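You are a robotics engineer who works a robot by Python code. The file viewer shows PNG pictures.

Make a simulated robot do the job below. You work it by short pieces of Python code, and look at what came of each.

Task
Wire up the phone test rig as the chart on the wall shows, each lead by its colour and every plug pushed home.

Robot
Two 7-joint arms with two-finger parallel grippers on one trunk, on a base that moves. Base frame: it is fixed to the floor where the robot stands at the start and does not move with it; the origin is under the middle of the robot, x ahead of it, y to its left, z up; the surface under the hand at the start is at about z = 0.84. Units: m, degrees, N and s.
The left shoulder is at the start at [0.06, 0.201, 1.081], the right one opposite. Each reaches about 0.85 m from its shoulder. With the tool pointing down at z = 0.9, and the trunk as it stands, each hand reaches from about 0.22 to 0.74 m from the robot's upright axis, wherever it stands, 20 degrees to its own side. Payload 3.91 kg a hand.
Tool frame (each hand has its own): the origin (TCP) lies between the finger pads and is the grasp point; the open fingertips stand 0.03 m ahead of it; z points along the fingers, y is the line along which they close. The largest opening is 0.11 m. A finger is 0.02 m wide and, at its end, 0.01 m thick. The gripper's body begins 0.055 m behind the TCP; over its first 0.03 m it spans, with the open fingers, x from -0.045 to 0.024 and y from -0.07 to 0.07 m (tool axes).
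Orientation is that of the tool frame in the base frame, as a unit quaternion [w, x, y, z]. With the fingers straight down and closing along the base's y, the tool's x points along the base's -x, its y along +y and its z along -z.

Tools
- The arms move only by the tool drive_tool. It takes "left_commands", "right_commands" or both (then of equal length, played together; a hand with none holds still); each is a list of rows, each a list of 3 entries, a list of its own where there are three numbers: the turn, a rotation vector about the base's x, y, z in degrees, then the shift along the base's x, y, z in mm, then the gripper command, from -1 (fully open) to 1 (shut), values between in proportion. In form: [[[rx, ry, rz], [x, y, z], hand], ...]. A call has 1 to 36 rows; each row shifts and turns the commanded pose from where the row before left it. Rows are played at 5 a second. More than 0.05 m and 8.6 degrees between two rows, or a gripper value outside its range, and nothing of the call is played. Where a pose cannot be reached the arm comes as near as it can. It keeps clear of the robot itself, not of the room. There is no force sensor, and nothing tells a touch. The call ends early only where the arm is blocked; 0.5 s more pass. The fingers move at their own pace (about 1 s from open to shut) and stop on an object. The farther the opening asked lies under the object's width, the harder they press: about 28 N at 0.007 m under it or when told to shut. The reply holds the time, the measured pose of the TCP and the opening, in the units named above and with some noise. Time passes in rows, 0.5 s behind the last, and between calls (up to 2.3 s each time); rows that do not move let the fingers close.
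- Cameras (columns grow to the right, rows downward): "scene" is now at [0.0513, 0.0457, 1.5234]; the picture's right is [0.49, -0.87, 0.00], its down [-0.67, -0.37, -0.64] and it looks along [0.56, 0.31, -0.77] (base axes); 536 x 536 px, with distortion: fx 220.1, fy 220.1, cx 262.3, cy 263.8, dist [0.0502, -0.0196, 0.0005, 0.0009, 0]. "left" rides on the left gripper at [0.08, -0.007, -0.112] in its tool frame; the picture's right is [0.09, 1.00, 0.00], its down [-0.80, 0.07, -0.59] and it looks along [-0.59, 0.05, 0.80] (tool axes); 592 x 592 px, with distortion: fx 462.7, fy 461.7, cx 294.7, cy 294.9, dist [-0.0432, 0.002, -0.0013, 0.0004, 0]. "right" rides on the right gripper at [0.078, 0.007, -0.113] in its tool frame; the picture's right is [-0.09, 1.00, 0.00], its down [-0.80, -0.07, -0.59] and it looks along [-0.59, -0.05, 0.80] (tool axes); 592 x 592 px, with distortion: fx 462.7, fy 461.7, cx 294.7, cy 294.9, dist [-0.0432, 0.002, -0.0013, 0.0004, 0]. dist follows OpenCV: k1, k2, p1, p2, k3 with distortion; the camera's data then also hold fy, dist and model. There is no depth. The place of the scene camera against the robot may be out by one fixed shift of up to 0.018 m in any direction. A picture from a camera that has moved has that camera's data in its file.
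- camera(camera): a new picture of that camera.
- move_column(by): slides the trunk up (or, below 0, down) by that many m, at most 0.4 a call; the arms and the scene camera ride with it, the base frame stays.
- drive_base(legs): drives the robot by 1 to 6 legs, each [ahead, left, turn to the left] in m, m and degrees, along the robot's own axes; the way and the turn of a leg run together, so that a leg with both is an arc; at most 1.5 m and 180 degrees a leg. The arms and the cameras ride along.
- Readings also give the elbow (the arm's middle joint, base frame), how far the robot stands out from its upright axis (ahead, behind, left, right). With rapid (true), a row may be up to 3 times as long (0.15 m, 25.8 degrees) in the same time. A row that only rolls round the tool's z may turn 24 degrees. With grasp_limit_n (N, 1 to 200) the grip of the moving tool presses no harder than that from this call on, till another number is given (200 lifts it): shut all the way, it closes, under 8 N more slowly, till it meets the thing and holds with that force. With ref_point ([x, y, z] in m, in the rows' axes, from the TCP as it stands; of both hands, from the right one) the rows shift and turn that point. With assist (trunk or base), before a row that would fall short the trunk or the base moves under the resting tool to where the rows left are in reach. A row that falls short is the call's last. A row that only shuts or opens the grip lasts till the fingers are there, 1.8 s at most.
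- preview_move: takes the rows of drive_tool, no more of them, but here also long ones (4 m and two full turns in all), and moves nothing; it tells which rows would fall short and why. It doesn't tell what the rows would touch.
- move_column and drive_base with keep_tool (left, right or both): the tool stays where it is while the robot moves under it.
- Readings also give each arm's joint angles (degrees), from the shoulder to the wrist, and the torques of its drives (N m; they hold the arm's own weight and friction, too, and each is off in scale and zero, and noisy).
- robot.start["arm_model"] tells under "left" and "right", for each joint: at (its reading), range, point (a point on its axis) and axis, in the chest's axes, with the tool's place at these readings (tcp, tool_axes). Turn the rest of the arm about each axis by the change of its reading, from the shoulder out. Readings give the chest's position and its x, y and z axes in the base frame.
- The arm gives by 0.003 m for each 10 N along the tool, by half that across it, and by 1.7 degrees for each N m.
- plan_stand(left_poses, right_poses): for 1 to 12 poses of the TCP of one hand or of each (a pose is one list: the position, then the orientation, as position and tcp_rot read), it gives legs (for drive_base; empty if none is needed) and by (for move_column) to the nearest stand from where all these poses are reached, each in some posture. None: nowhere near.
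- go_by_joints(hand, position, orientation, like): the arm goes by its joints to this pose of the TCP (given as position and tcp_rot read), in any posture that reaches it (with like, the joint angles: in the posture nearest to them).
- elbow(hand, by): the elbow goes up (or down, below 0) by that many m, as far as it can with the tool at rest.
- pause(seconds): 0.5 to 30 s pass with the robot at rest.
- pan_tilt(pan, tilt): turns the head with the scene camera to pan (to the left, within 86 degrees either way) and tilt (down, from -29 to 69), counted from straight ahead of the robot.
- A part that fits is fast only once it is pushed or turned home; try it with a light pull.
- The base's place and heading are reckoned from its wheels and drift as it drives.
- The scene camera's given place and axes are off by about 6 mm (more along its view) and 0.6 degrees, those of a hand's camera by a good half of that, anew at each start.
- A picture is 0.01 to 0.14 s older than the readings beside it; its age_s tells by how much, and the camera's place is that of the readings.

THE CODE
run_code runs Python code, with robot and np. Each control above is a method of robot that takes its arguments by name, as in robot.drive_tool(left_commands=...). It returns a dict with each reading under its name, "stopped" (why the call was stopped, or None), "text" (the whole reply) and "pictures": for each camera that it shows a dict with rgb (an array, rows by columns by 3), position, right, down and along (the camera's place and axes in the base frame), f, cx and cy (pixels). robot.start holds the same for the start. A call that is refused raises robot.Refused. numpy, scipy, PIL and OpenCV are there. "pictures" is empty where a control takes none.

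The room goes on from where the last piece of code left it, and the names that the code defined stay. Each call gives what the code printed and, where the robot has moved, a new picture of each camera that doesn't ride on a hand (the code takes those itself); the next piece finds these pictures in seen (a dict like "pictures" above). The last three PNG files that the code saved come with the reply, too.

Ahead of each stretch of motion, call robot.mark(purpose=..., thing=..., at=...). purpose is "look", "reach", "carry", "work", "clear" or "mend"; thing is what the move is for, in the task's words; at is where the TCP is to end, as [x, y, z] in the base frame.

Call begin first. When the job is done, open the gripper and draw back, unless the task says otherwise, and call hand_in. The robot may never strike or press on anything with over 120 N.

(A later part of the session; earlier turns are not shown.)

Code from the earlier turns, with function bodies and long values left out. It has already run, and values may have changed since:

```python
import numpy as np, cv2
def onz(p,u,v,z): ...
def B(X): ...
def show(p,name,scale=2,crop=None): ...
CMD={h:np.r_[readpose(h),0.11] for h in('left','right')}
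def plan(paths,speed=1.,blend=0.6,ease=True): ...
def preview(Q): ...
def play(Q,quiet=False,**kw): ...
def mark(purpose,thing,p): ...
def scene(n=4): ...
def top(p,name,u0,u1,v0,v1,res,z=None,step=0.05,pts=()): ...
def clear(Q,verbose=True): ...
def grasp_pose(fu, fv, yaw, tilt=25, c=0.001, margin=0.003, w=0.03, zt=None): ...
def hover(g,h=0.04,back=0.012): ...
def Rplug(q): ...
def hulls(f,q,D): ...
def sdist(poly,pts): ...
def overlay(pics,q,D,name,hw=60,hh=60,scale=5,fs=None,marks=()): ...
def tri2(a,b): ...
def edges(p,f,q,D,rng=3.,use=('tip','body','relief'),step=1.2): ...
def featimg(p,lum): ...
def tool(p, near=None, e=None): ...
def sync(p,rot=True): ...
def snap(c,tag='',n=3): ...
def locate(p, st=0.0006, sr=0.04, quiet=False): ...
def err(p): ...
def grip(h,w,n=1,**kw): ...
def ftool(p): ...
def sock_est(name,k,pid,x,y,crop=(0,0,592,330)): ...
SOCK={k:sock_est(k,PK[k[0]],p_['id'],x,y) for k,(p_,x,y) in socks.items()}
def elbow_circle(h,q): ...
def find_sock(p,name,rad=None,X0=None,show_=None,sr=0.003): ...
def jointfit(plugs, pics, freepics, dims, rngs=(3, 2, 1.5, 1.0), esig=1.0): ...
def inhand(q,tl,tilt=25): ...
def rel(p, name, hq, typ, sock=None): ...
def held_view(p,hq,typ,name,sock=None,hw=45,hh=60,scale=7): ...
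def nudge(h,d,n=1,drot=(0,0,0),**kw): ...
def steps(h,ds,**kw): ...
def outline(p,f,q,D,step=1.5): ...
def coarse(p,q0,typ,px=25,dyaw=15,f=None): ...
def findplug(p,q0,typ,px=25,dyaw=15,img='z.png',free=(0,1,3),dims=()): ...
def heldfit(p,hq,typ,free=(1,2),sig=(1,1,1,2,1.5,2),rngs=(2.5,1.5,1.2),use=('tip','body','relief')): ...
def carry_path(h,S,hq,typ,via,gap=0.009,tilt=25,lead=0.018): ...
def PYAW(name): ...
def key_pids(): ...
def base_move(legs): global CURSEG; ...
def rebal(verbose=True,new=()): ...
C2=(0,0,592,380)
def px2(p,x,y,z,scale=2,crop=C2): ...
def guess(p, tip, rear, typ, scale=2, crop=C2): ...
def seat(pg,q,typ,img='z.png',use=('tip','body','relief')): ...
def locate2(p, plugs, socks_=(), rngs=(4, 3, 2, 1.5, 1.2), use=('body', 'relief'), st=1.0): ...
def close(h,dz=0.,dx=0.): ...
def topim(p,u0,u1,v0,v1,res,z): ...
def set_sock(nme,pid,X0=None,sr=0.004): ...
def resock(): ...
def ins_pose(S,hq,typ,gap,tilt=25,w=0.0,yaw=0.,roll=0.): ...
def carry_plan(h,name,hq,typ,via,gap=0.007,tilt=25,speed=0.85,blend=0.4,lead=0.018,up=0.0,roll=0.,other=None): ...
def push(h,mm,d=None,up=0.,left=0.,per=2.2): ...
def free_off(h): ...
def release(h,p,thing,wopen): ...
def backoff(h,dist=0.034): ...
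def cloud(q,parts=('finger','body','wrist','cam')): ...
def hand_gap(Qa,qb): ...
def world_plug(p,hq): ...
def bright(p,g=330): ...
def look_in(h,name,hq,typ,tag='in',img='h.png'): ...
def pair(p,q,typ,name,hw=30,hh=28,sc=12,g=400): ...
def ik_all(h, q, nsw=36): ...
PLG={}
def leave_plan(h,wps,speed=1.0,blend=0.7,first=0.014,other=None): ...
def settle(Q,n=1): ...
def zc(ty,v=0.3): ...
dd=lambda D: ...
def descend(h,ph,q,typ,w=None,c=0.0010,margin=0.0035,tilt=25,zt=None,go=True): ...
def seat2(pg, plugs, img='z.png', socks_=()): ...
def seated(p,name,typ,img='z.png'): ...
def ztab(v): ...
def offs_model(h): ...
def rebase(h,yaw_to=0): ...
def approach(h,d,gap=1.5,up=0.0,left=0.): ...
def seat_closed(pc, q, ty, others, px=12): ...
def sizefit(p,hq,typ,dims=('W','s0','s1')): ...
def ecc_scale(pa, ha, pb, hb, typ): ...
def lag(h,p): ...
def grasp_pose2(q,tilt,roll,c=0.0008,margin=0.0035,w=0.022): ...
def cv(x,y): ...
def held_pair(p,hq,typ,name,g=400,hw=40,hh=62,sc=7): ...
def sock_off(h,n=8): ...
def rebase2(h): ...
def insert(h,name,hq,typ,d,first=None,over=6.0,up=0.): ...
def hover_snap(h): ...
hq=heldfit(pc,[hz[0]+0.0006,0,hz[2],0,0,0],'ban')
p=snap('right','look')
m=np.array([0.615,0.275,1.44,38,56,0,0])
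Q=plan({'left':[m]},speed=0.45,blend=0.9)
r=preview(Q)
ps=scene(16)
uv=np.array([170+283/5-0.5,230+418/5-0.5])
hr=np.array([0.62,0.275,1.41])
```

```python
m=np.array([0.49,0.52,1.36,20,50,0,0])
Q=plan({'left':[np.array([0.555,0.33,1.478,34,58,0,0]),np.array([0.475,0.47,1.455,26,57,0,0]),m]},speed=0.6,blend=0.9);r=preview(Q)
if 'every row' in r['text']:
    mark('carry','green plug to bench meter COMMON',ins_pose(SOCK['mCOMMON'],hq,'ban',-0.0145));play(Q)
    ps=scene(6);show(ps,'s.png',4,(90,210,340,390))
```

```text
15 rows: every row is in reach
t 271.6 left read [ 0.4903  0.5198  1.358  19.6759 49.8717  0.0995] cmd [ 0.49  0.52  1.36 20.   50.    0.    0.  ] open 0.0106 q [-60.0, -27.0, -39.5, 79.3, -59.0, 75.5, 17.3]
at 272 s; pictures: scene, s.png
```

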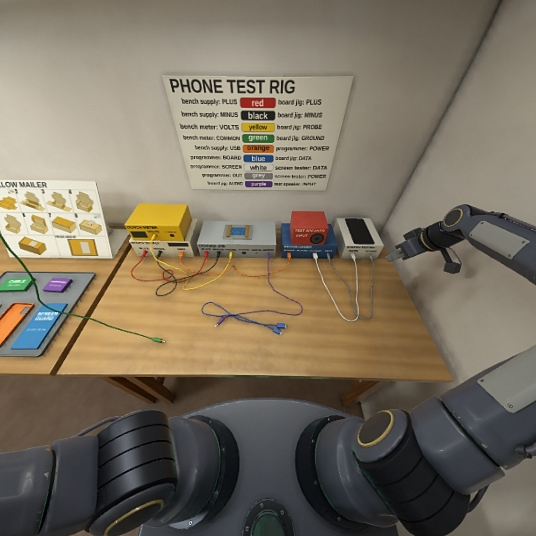

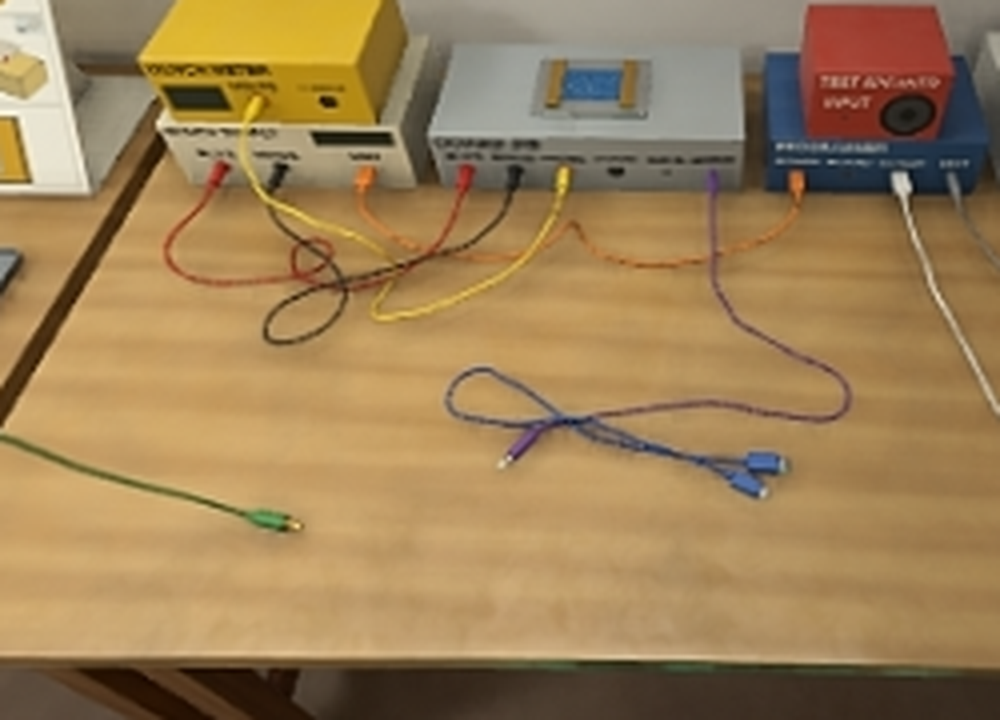

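```python
hq=np.array([0.0247,0.0,-0.0258,0,0.5,0])
Q,t_=carry_plan('left','mCOMMON',hq,'ban',[np.array([0.60,0.50,1.20,8,38,0,0]),np.array([0.705,0.415,1.035,0,26,0,0])],gap=0.009,speed=0.95,blend=0.8,lead=0.012)
clear(Q['left']);r=preview(Q)
if 'every row' in r['text']:
    play(Q)
    p,d=look_in('left','mCOMMON',hq,'ban','pre');show(p,'s.png',2,C2)
    h2=heldfit(p,hq,'ban',free=(1,2,3,4),sig=(1,1,1,2,3,2));S_,sc_=find_sock(p,'mCOMMON',rad=(0.0035,0.0035));print(np.round((S_-SOCK['mCOMMON'])*1000,2),sc_)
```

```text
clearance [(('finger', 'met'), np.float64(26.3)), (('finger', 'sup'), np.float64(45.6)), (('body', 'met'), np.float64(58.8)), (('finger', 'jig'), np.float64(90.1))]
15 rows: every row is in reach
t 278.4 left read [ 0.7618  0.3984  0.9886 -0.7706 24.7226  0.102 ] cmd [ 0.7611  0.401   0.9883 -0.3645 24.5     0.      0.    ] open 0.0106 q [-0.1, 45.9, -24.1, 65.0, 7.9, 42.5, -22.7]
locate 135 68 rms 0.19 e [ 0.41  0.87 -0.28] [ 0.017  0.074 -0.017]
tip-socket: in -8.26 left -2.37 up 1.31 angles [-0.61 -0.32 -0.04]
  minus cmd [ 0.66 -2.24  1.19 -0.25  0.18 -0.04] torq [-6.76, -18.26, -0.18, -5.61, 0.11, -0.5, 0.19] open 0.0106 t 278.4
plug [ 0.0247  0.0001 -0.0254] [-0.2   2.93  0.  ] {} med 0.28 n 183 sd [0.06 0.07 0.16 0.36]
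[-0.   -0.01 -0.1 ] 0.848
at 278 s; pictures: scene, h.png, s.png
```

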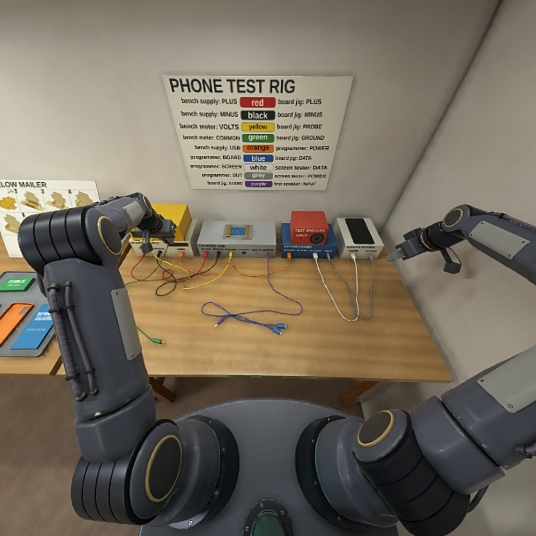

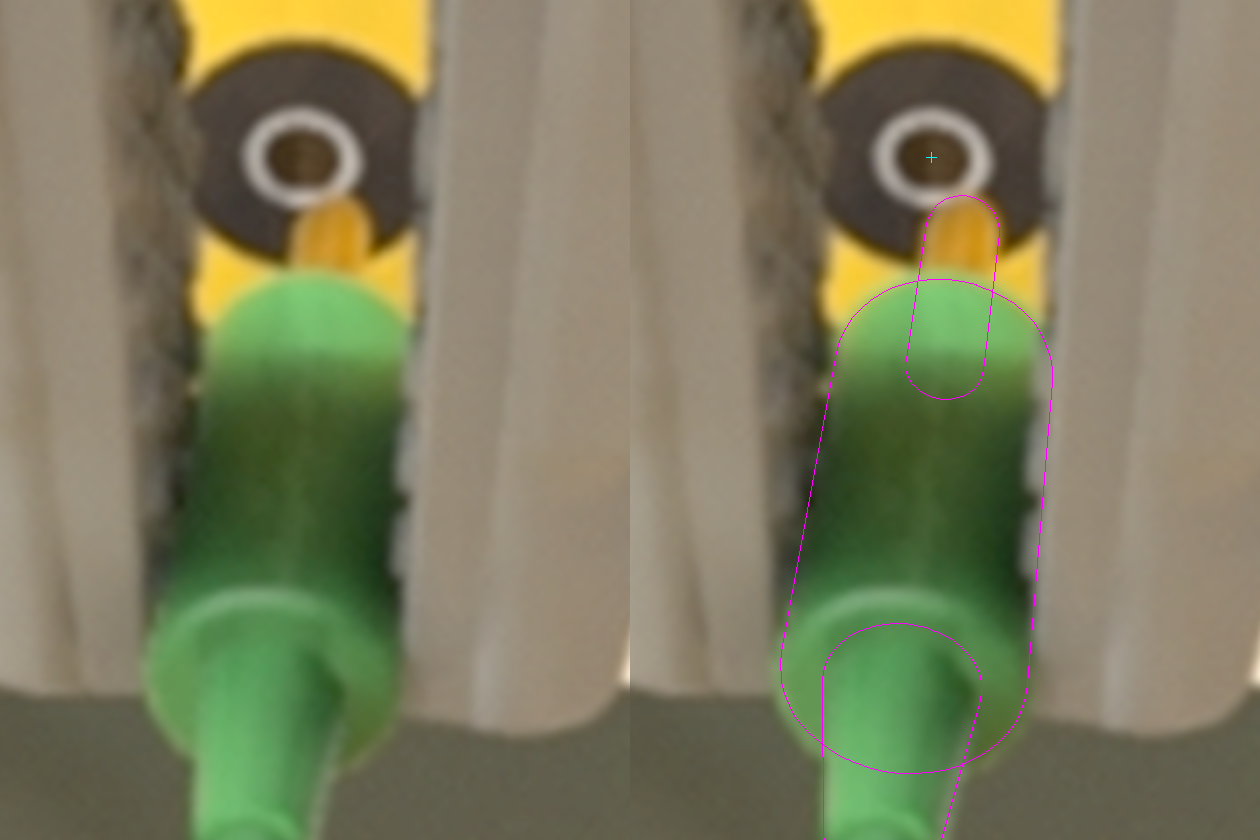

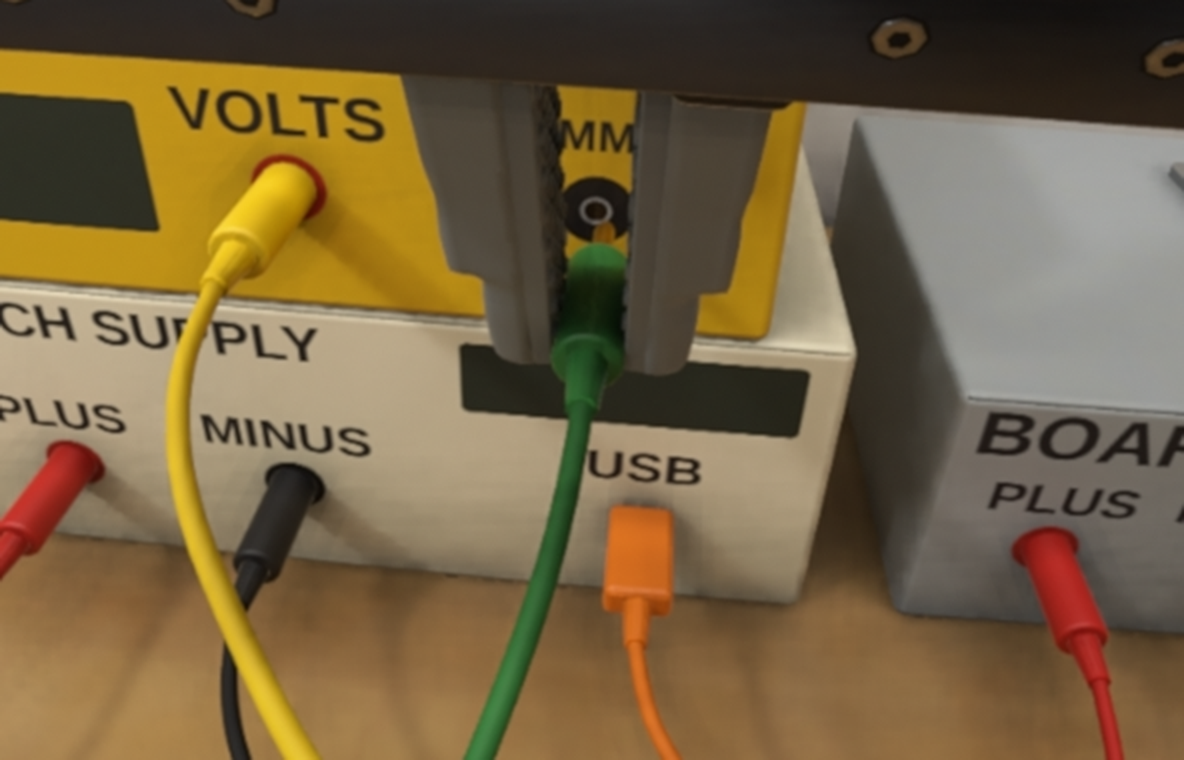

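```python
approach('left',d*[1,0.55,0.7],gap=2.4)
p,d=look_in('left','mCOMMON',hq,'ban','near')
```

```text
locate 136 69 rms 0.18 e [0.46 1.67 1.33] [-0.047  0.102  0.059]
tip-socket: in -3.50 left 0.11 up 0.25 angles [-0.59 -0.35 -0.04]
  minus cmd [-0.43 -1.08  1.06 -0.22  0.15 -0.04] torq [-7.23, -18.1, 0.26, -5.65, 0.19, -0.51, 0.2] open 0.0106 t 279.4
at 280 s; pictures: scene, h.png
```

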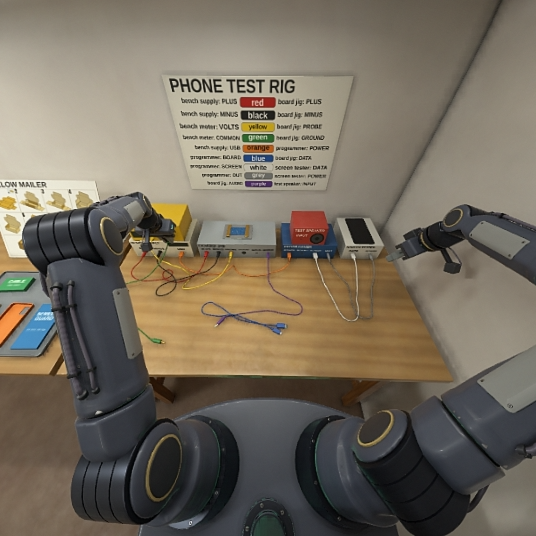

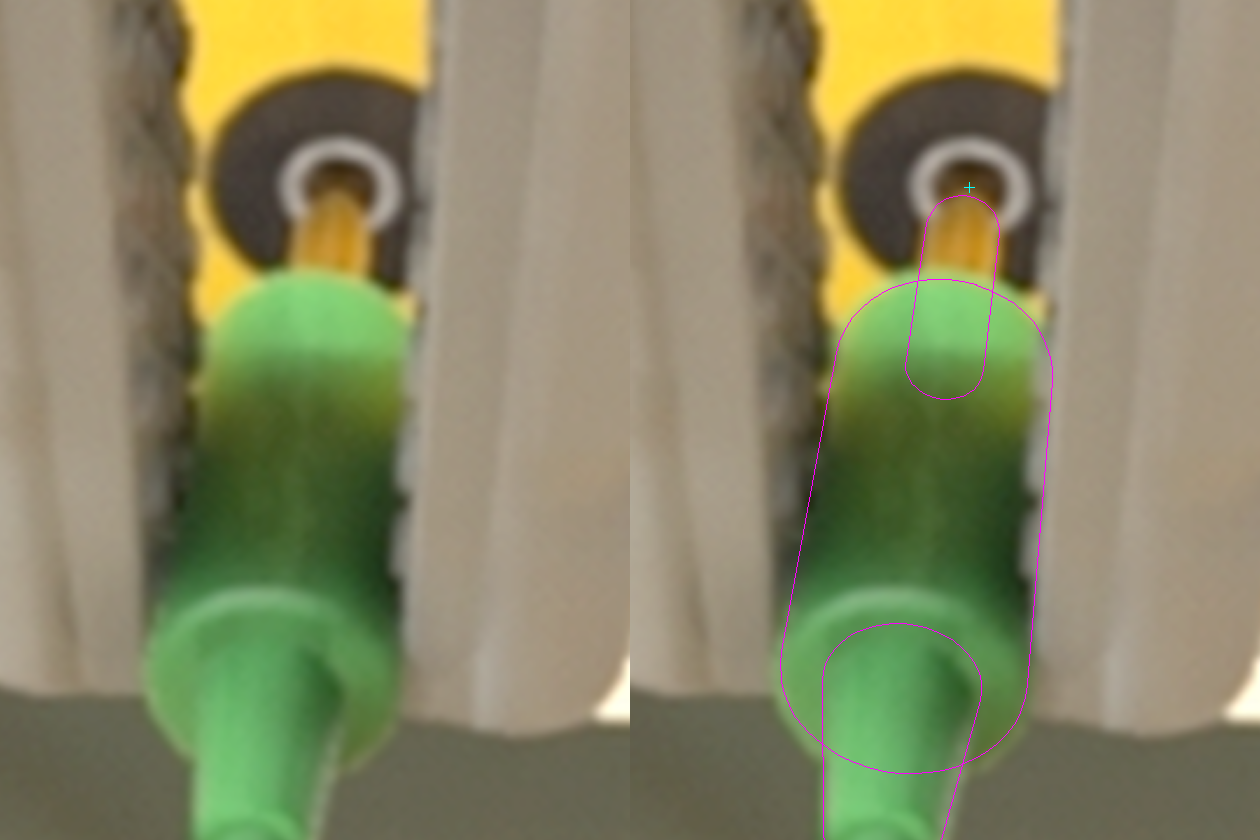

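```python
p,d=insert('left','mCOMMON',hq,'ban',d,over=5.6)
ps=scene(5);top(ps,'t.png',0.33,0.84,-0.3,0.6,0.0008)
```

```text
locate 137 67 rms 0.21 e [-0.66  0.67  1.26] [ 0.033  0.087 -0.047]
tip-socket: in 6.58 left -0.04 up 0.01 angles [-0.68 -0.34 -0.08]
  minus cmd [-0.86 -1.04  1.07 -0.32  0.16 -0.08] torq [-6.31, -17.19, -0.13, -6.72, 0.23, -0.85, 0.19] open 0.0106 t 281.3
lag 0.42871153516699234
locate 138 61 rms 0.17 e [0.5  1.06 1.66] [ 0.067  0.013 -0.005]
tip-socket: in 14.47 left -0.11 up -0.03 angles [-0.72 -1.18 -0.18]
  minus cmd [-5.68 -1.04  1.59 -0.36 -0.68 -0.18] torq [-7.97, -18.35, 0.76, -9.45, 0.59, -2.82, 0.2] open 0.0106 t 282.6
lag 5.250724525086348
at 283 s; pictures: scene, z.png, h.png, t.png
```

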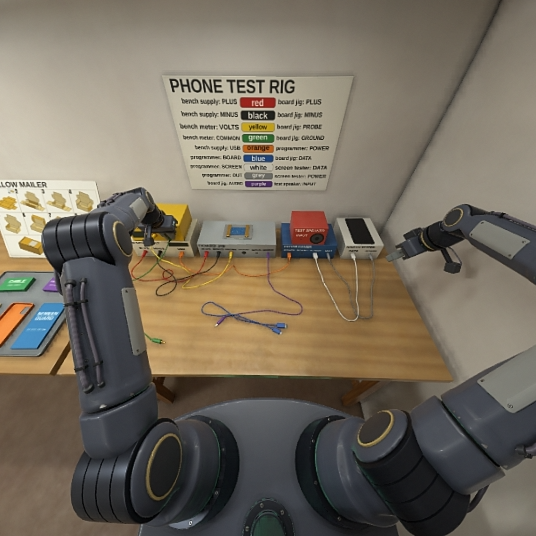

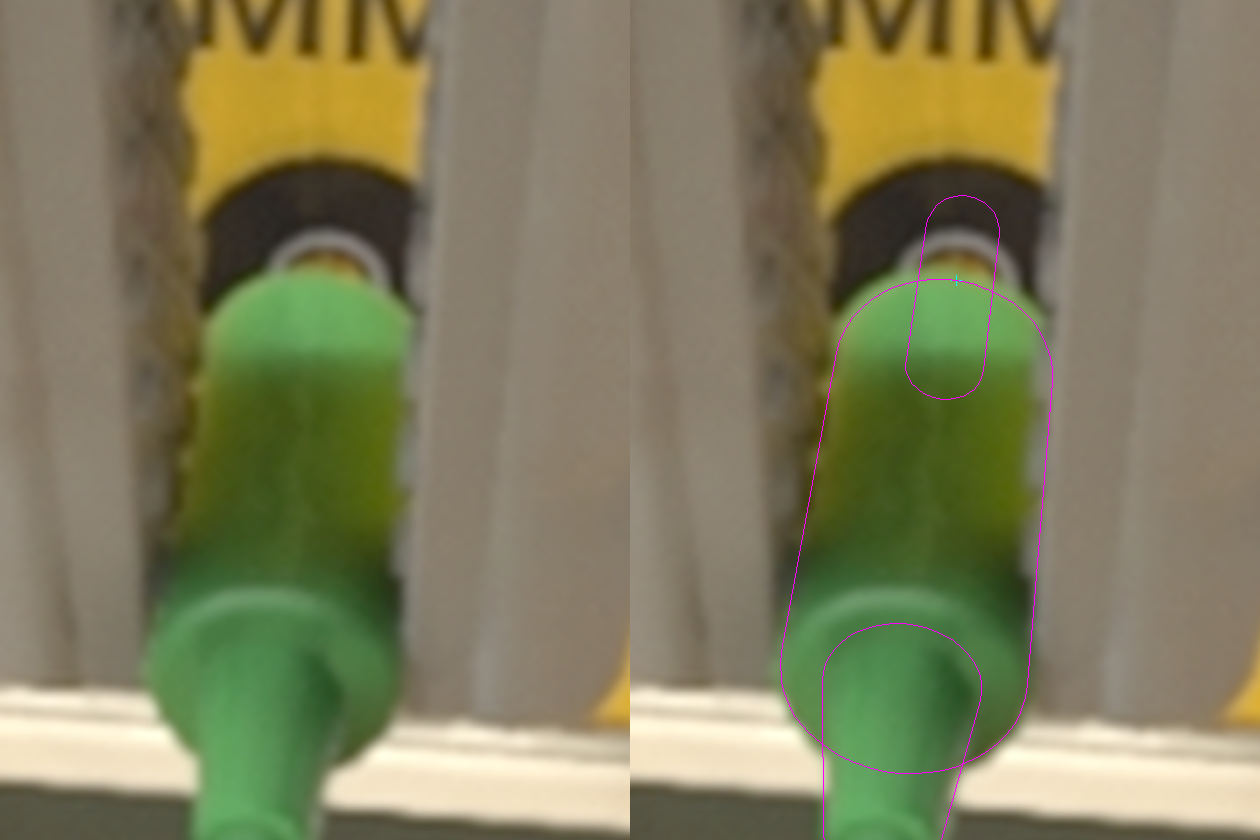

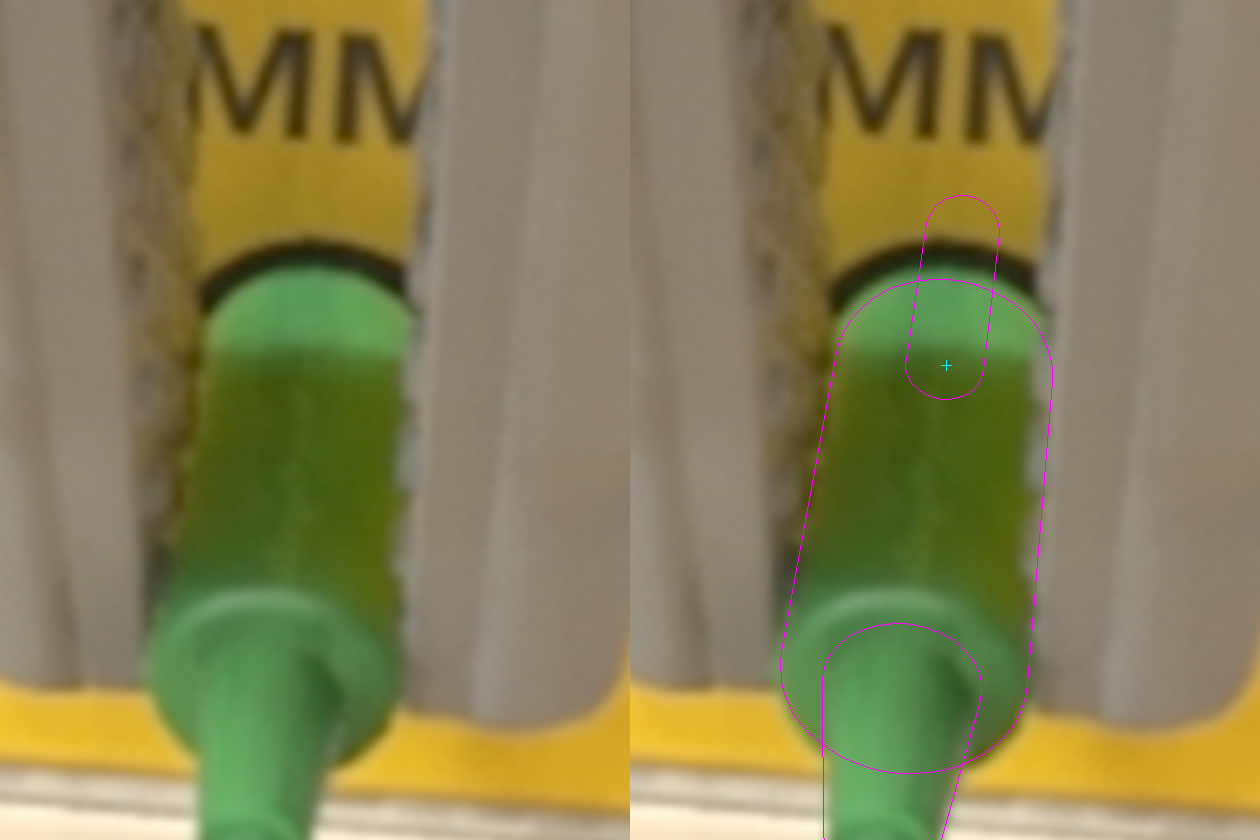

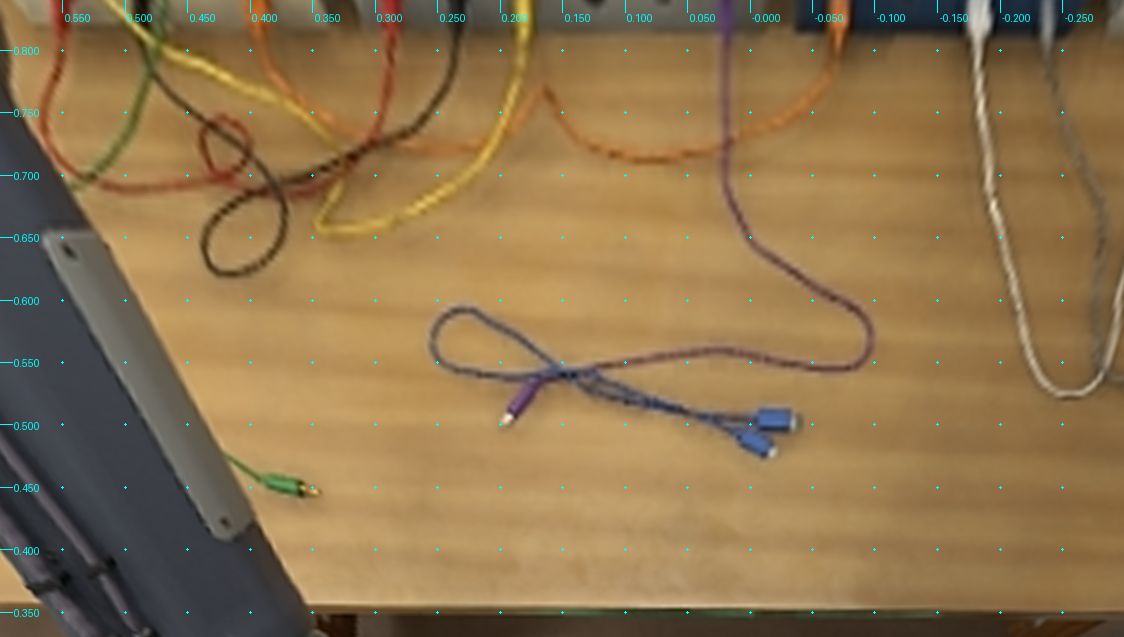

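```python
release('left',p,'green plug in bench meter COMMON',0.024)
g=grasp_pose(0.440,0.361,-103,w=0.024);hv=hover(g,0.045)
Q=leave_plan('left',[np.array([0.72,0.40,1.04,-14,25,0,0.024]),np.array([0.50,0.40,0.975,-86,25,0,0.024]),hv],speed=1.05,blend=0.9);clear(Q['left']);r=preview(Q)
if 'every row' in r['text']:
    mark('reach','green lead, second plug',g);play(Q)
    ph=hover_snap('left');show(ph,'h.png',2,C2)
    q=findplug(ph,np.array([0.440,0.361,zc('ban',0.36),-103,0,0]),'ban',px=30,dyaw=15)
```

```text
clearance [(('finger', 'met'), np.float64(9.5)), (('finger', 'table'), np.float64(46.0)), (('finger', 'sup'), np.float64(49.6)), (('body', 'met'), np.float64(63.5))]
16 rows: every row is in reach
t 287.9 left read [   0.4506    0.3964    0.9181 -103.2007   25.161    -0.1406] cmd [   0.4483    0.3968    0.9178 -103.       25.        0.        0.024 ] open 0.0245 q [34.7, 25.1, -0.2, 105.8, 0.5, 56.3, -137.7]
locate: no features
tool [   0.4448    0.3934    0.9185 -103.012    25.1006   -0.0592] minus cmd [-3.49 -3.36  0.68 -0.01  0.1  -0.06] open 0.0245
coarse [   0.436     0.3632    0.8461 -102.        0.        0.    ] 4.55
plug [0.4359 0.3628 0.8461] [-101.61    0.      0.  ] {} med 0.17 n 181 sd [0.04 0.09 0.14]
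at 288 s; pictures: scene, h.png, z.png
```

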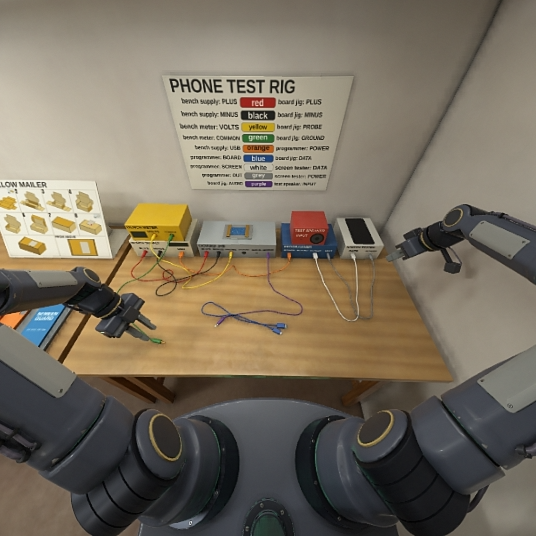

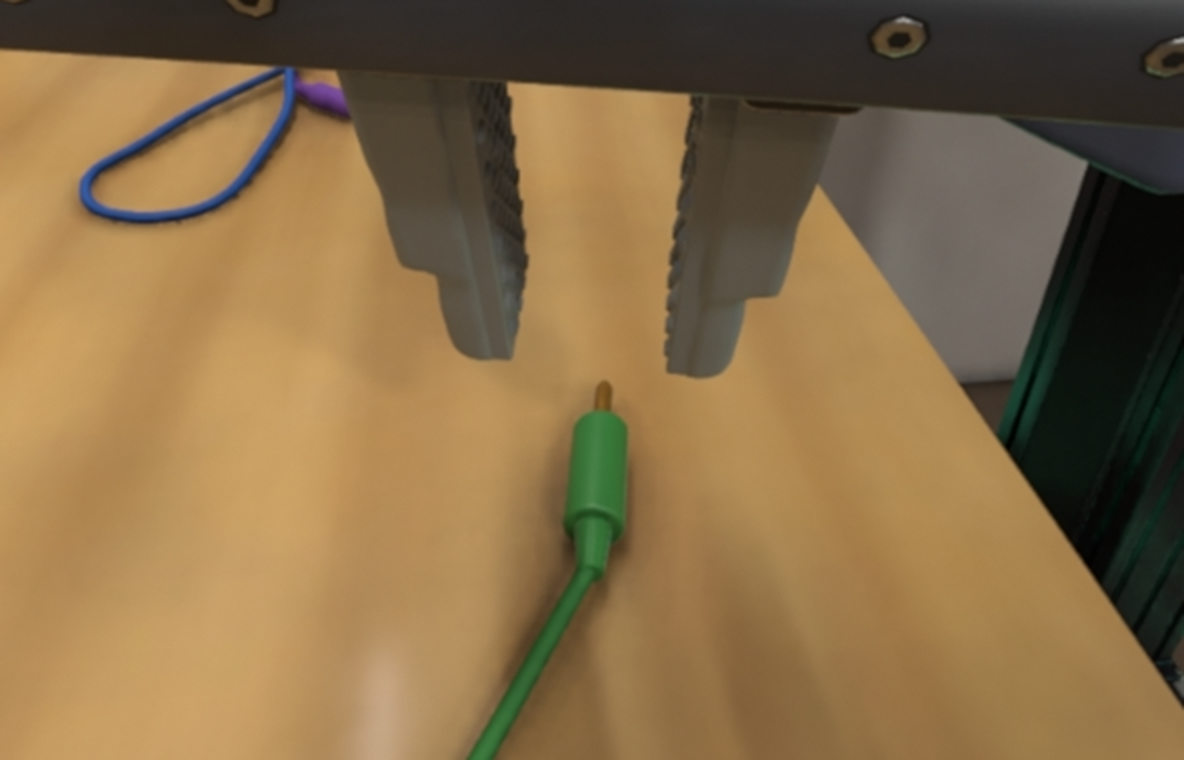

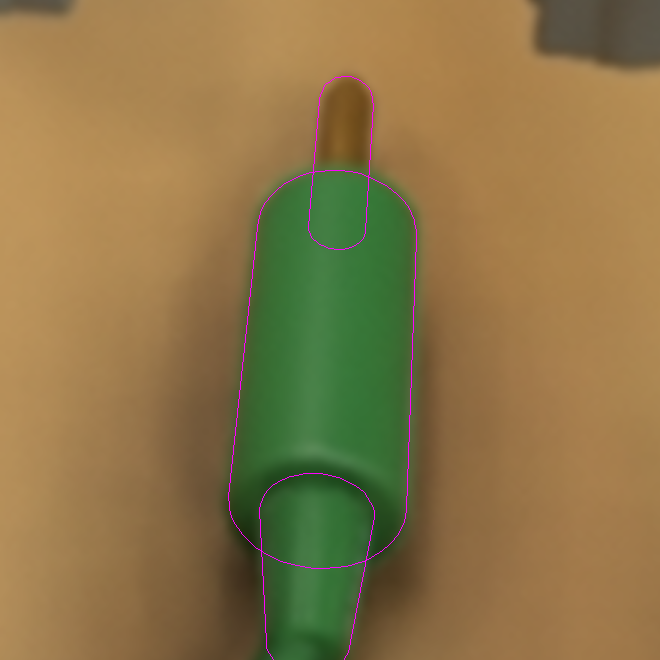

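```python
PLG['g1']=q.copy()
pg=descend('left',ph,q,'ban',w=0.024,c=0.0015)
hz=seat2(pg,[(q,'ban')]);show(pg,'h.png',2,C2)
```

```text
clearance [(('finger', 'table'), np.float64(1.7)), (('cam', 'table'), np.float64(70.6)), (('body', 'table'), np.float64(72.8)), (('wrist', 'table'), np.float64(97.2))]
locate: no features
tool [   0.4414    0.3885    0.8708 -101.8773   25.1277   -0.1753] minus cmd [ 0.42  1.05 -2.65 -0.26  0.13 -0.18] open 0.0245
read-cmd [ 5.38  3.43 -1.38 -0.41  0.17 -0.07] q [35.1, 31.0, -2.0, 107.4, 2.0, 48.6, -139.7] torq [-3.59, -13.52, 1.51, -2.66, 0.29, 0.3, 0.14]
shift [0.06 0.7  0.43]
tool [   0.4406    0.3854    0.8713 -101.8773   25.1277   -0.1753] minus cmd [-0.39 -2.06 -2.22 -0.26  0.13 -0.18] open 0.0245
inhand [ 0.0231  0.0002 -0.0253  0.2641 -0.1269  0.1759] tip clearance -0.7 margin 1.3
at 289 s; pictures: scene, z.png, h.png
```

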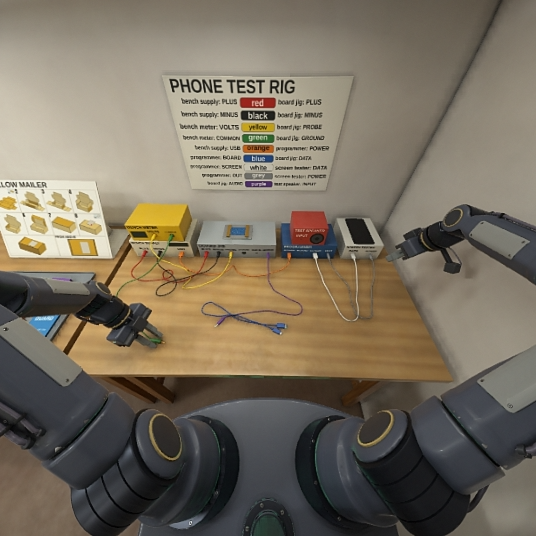

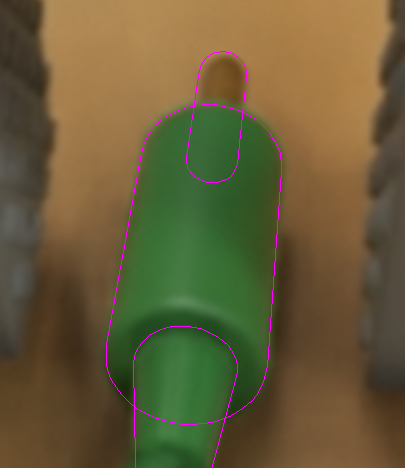

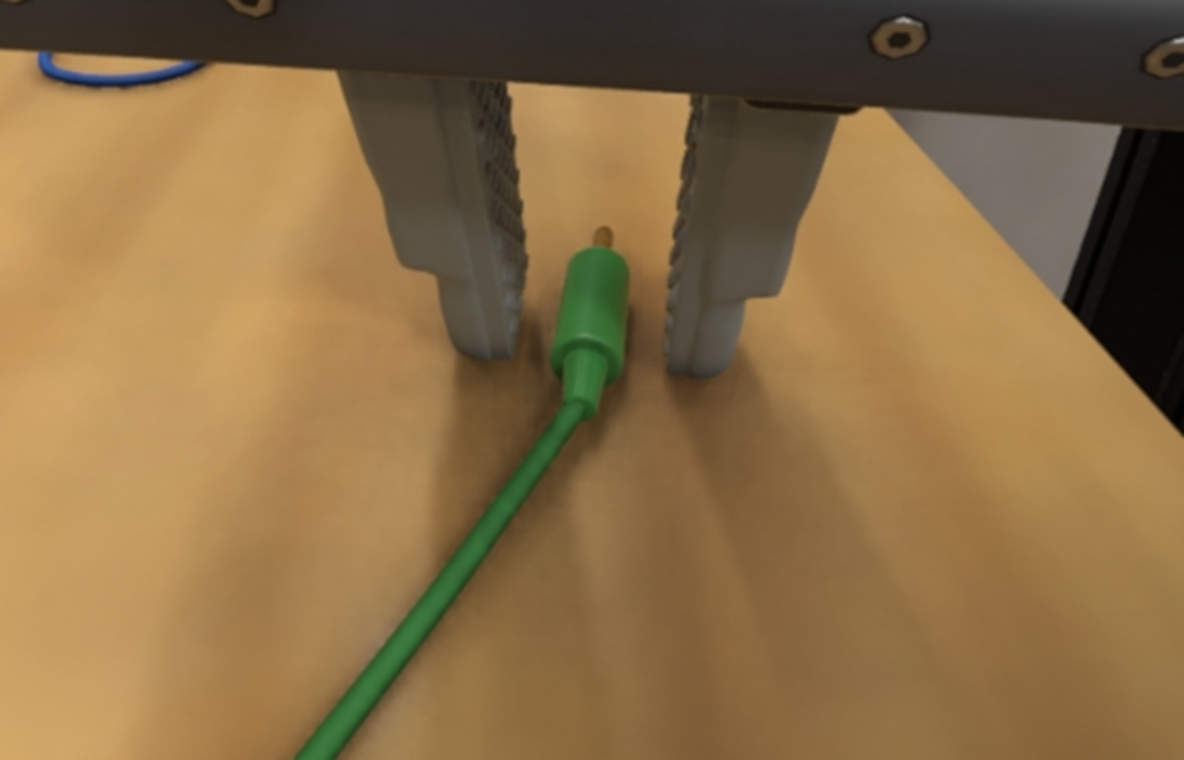

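```python
pc=close('left',dx=-0.0007,dz=0.0007);pc['tilt']=25
hq=heldfit(pc,[0.025,0,-0.0262,0,0,0],'ban');h2=heldfit(pc,hq,'ban',free=(0,1,2,3,4),sig=(3,1,3,2,3,2));held_pair(pc,hq,'ban','h.png',g=330)
rebase2('left');c=CMD['left'].copy()
via=[c+[0.004,0.0,0.04,2,0,0,0],np.array([0.55,0.37,1.02,-68,25,0,0]),np.array([0.675,0.24,1.02,-28,25,0,0]),np.array([0.732,0.138,0.94,-3,25,0,0])]
Q,t_=carry_plan('left','jGROUND',hq,'ban',via,gap=0.008,speed=1,blend=0.8,lead=0.006)
clear(Q['left']);r=preview(Q)
```

```text
open 0.0108
plug [ 0.025  -0.     -0.0266] [0. 0. 0.] {} med 0.36 n 177 sd [0.04 0.07]
plug [ 0.0267  0.0001 -0.0275] [-0.17  2.41  0.  ] {} med 0.36 n 186 sd [1.08 0.09 0.65 0.21 1.09]
rebase2 [ 4.9  3.6 -0.6]
clearance [(('finger', 'table'), np.float64(16.7)), (('finger', 'jig'), np.float64(25.4)), (('body', 'jig'), np.float64(55.9)), (('cam', 'table'), np.float64(85.6))]
18 rows: every row is in reach
at 290 s; pictures: scene, h.png
```

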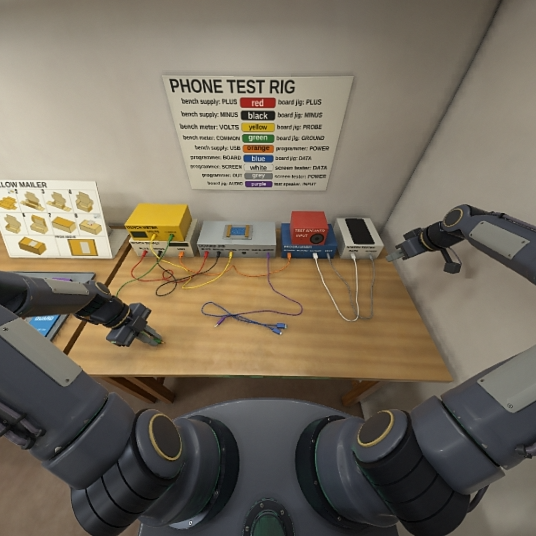

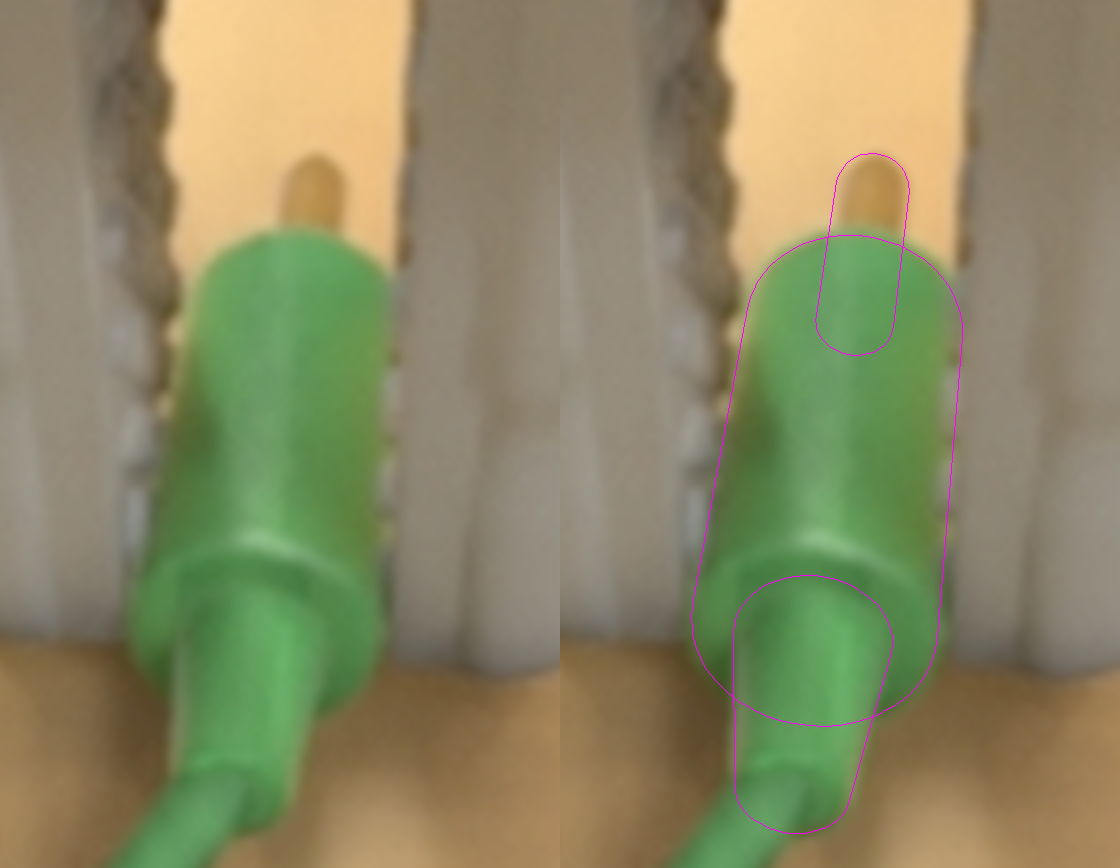

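```python
mark('carry','green plug to board jig GROUND',t_+[0.0225,0,0,0,0,0,0])
play(Q)
p,d=look_in('left','jGROUND',hq,'ban','pre');show(p,'s.png',2,C2)
h2=heldfit(p,hq,'ban',free=(1,2,3,4));S_,sc_=find_sock(p,'jGROUND',rad=(0.0035,0.0035));print(np.round((S_-SOCK['jGROUND'])*1000,2),sc_)
S_,sc_=find_sock(p,'jDATA');print('jDATA',np.round((S_-SOCK['jDATA'])*1000,2),sc_)
```

```text
t 294.9 left read [ 0.7592  0.1279  0.8998 -0.8283 24.9006 -0.1599] cmd [ 0.7603  0.1292  0.8987 -0.3157 25.      0.      0.    ] open 0.0108 q [-29.0, 63.4, -31.0, 72.7, 5.4, 27.8, 8.9]
locate 142 20 rms 0.24 e [0.58 0.85 1.39] [ 0.    -0.024  0.009]
tip-socket: in -8.56 left -0.72 up 1.91 angles [-0.67 -0.04 -0.17]
  minus cmd [-0.54 -0.44  1.94 -0.35 -0.04 -0.17] torq [-6.91, -18.43, -1.14, -4.98, 0.05, -0.4, 0.12] open 0.0108 t 294.9
plug [ 0.025  -0.0002 -0.0265] [-0.61  0.11  0.  ] {} med 0.30 n 180 sd [0.05 0.09 0.15 0.38]
[0.   0.13 0.07] 0.912
jDATA [0.   0.1  0.08] 0.997
at 295 s; pictures: scene, h.png, s.png
```

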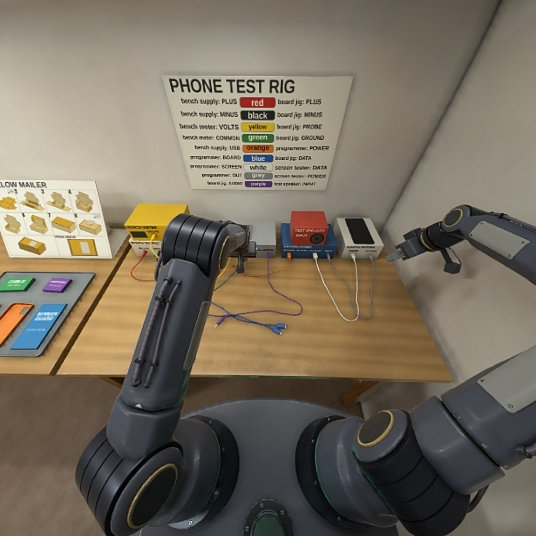

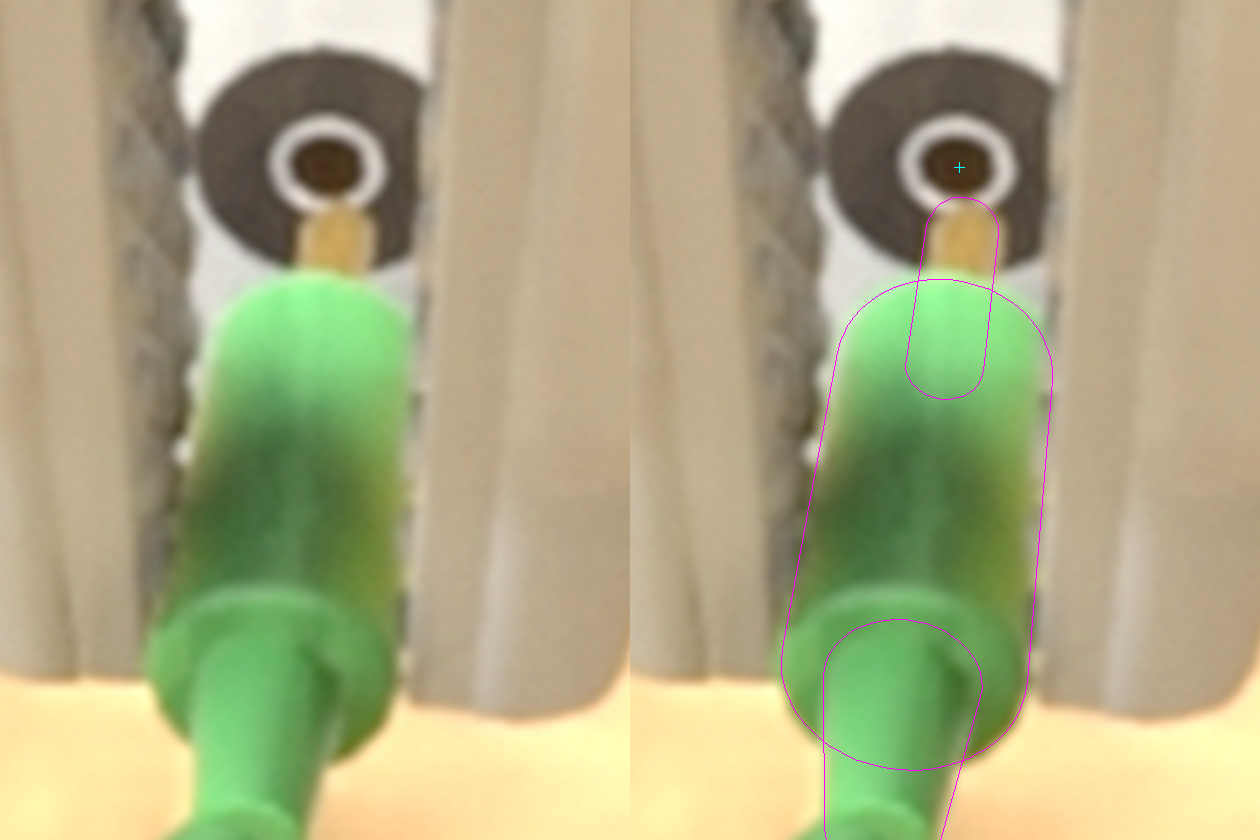

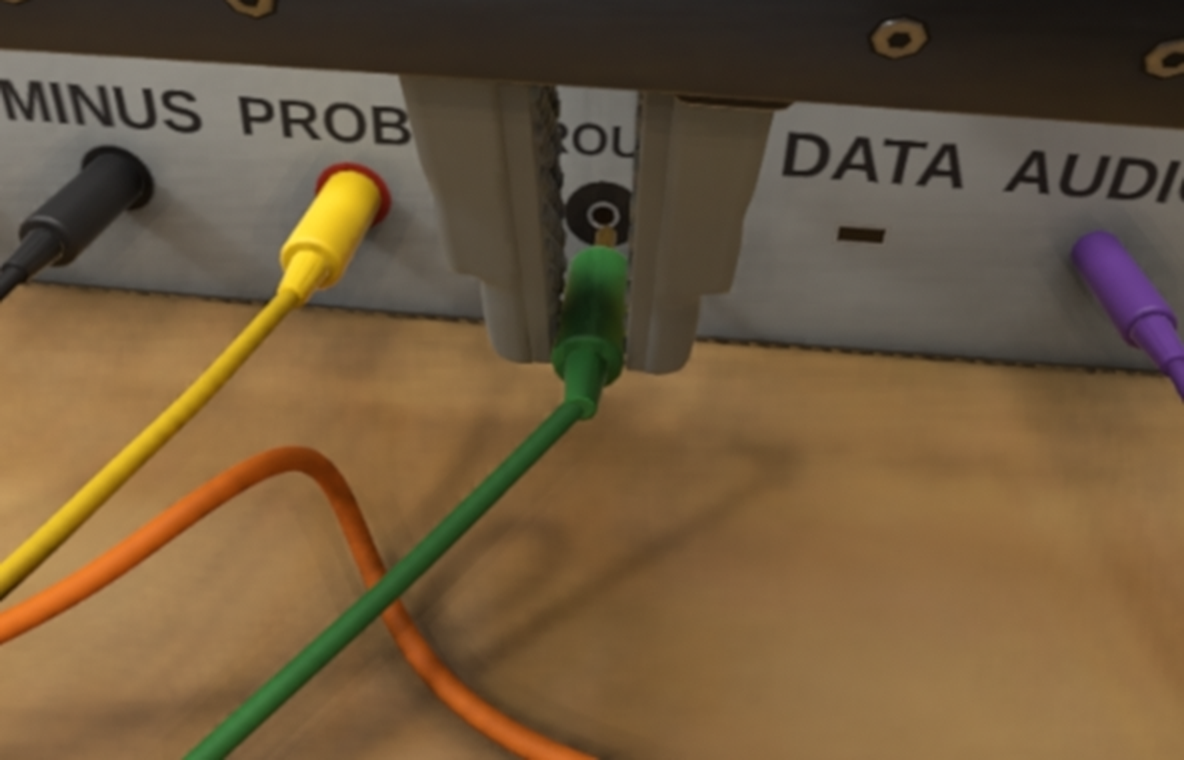

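```python
hq=np.array([0.025,-0.0001,-0.0266,-0.3,0,0]);SOCK['jGROUND'][1]+=0.0001;d=rel(p,'jGROUND',hq,'ban')
approach('left',d*[1,0.4,0.8],gap=2.4)
p,d=look_in('left','jGROUND',hq,'ban','near')
```

```text
tip-socket: in -8.56 left -0.95 up 1.87 angles [-0.67 -0.04 -0.17]
locate 143 19 rms 0.28 e [-0.05  1.33  1.07] [ 0.044 -0.018 -0.081]
tip-socket: in -2.50 left 0.95 up -1.43 angles [-0.62  0.11 -0.16]
  minus cmd [-0.7   1.04  0.03 -0.3   0.11 -0.16] torq [-7.02, -17.97, -1.15, -5.33, 0.06, -0.56, 0.18] open 0.0108 t 295.9
at 296 s; pictures: scene, h.png
```

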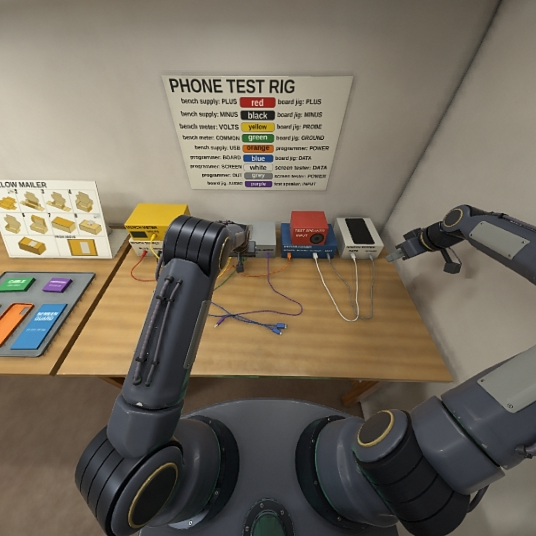

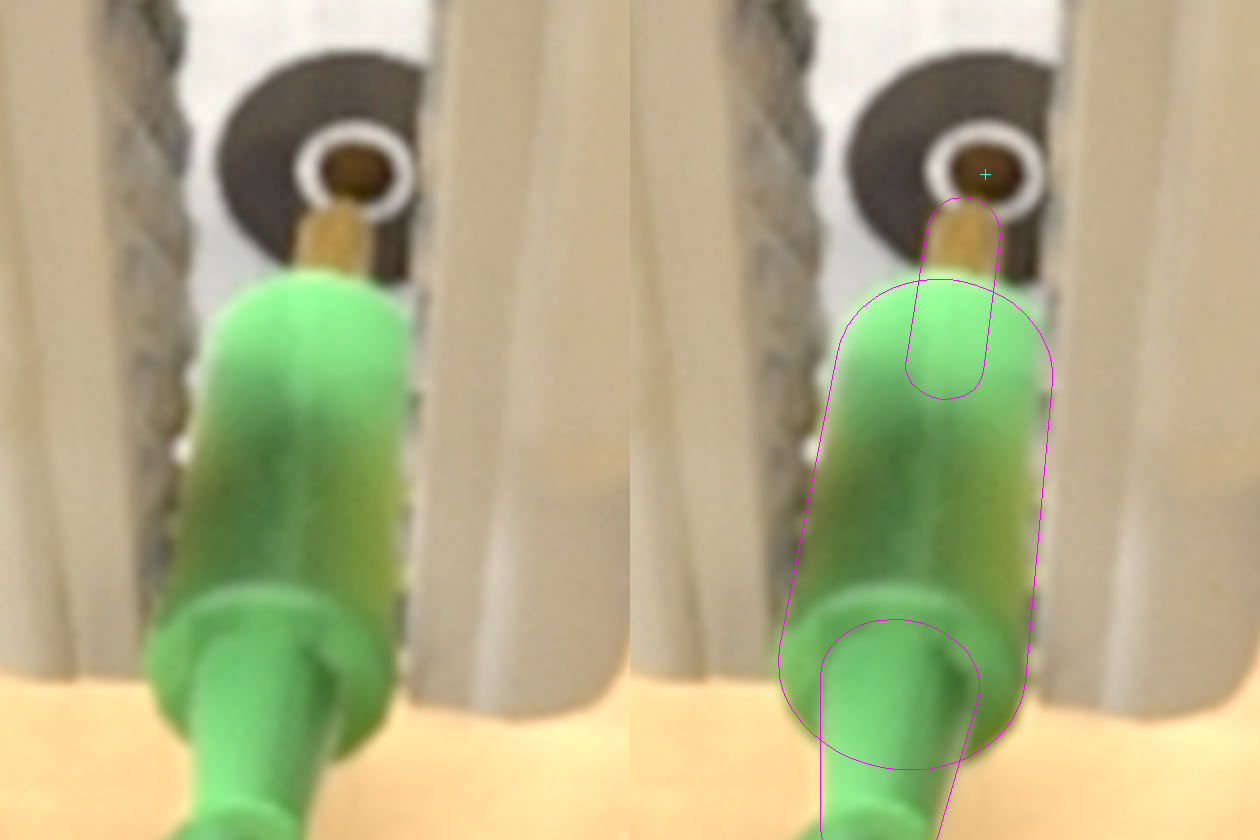

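```python
p,d=insert('left','jGROUND',hq,'ban',d*[1,0.9,0.8],over=5.6)
```

```text
locate 144 23 rms 0.24 e [0.04 2.15 1.44] [ 0.006 -0.044  0.032]
tip-socket: in 6.75 left -0.25 up 0.73 angles [-0.61  0.29 -0.11]
  minus cmd [-1.04  0.66  0.93 -0.29  0.29 -0.11] torq [-6.86, -17.37, -1.05, -4.69, 0.09, -0.6, 0.18] open 0.0108 t 297.6
lag 0.33279737335090154
locate 145 23 rms 0.19 e [0.88 0.76 1.39] [ 0.051 -0.064 -0.017]
tip-socket: in 13.62 left -0.37 up 0.63 angles [-0.49 -0.74  0.  ]
  minus cmd [-6.71  0.41  1.54 -0.17 -0.74  0.  ] torq [-6.08, -19.1, -1.53, -9.05, -0.02, -2.8, 0.08] open 0.0108 t 298.8
lag 6.005428306857019
at 299 s; pictures: scene, z.png, h.png
```

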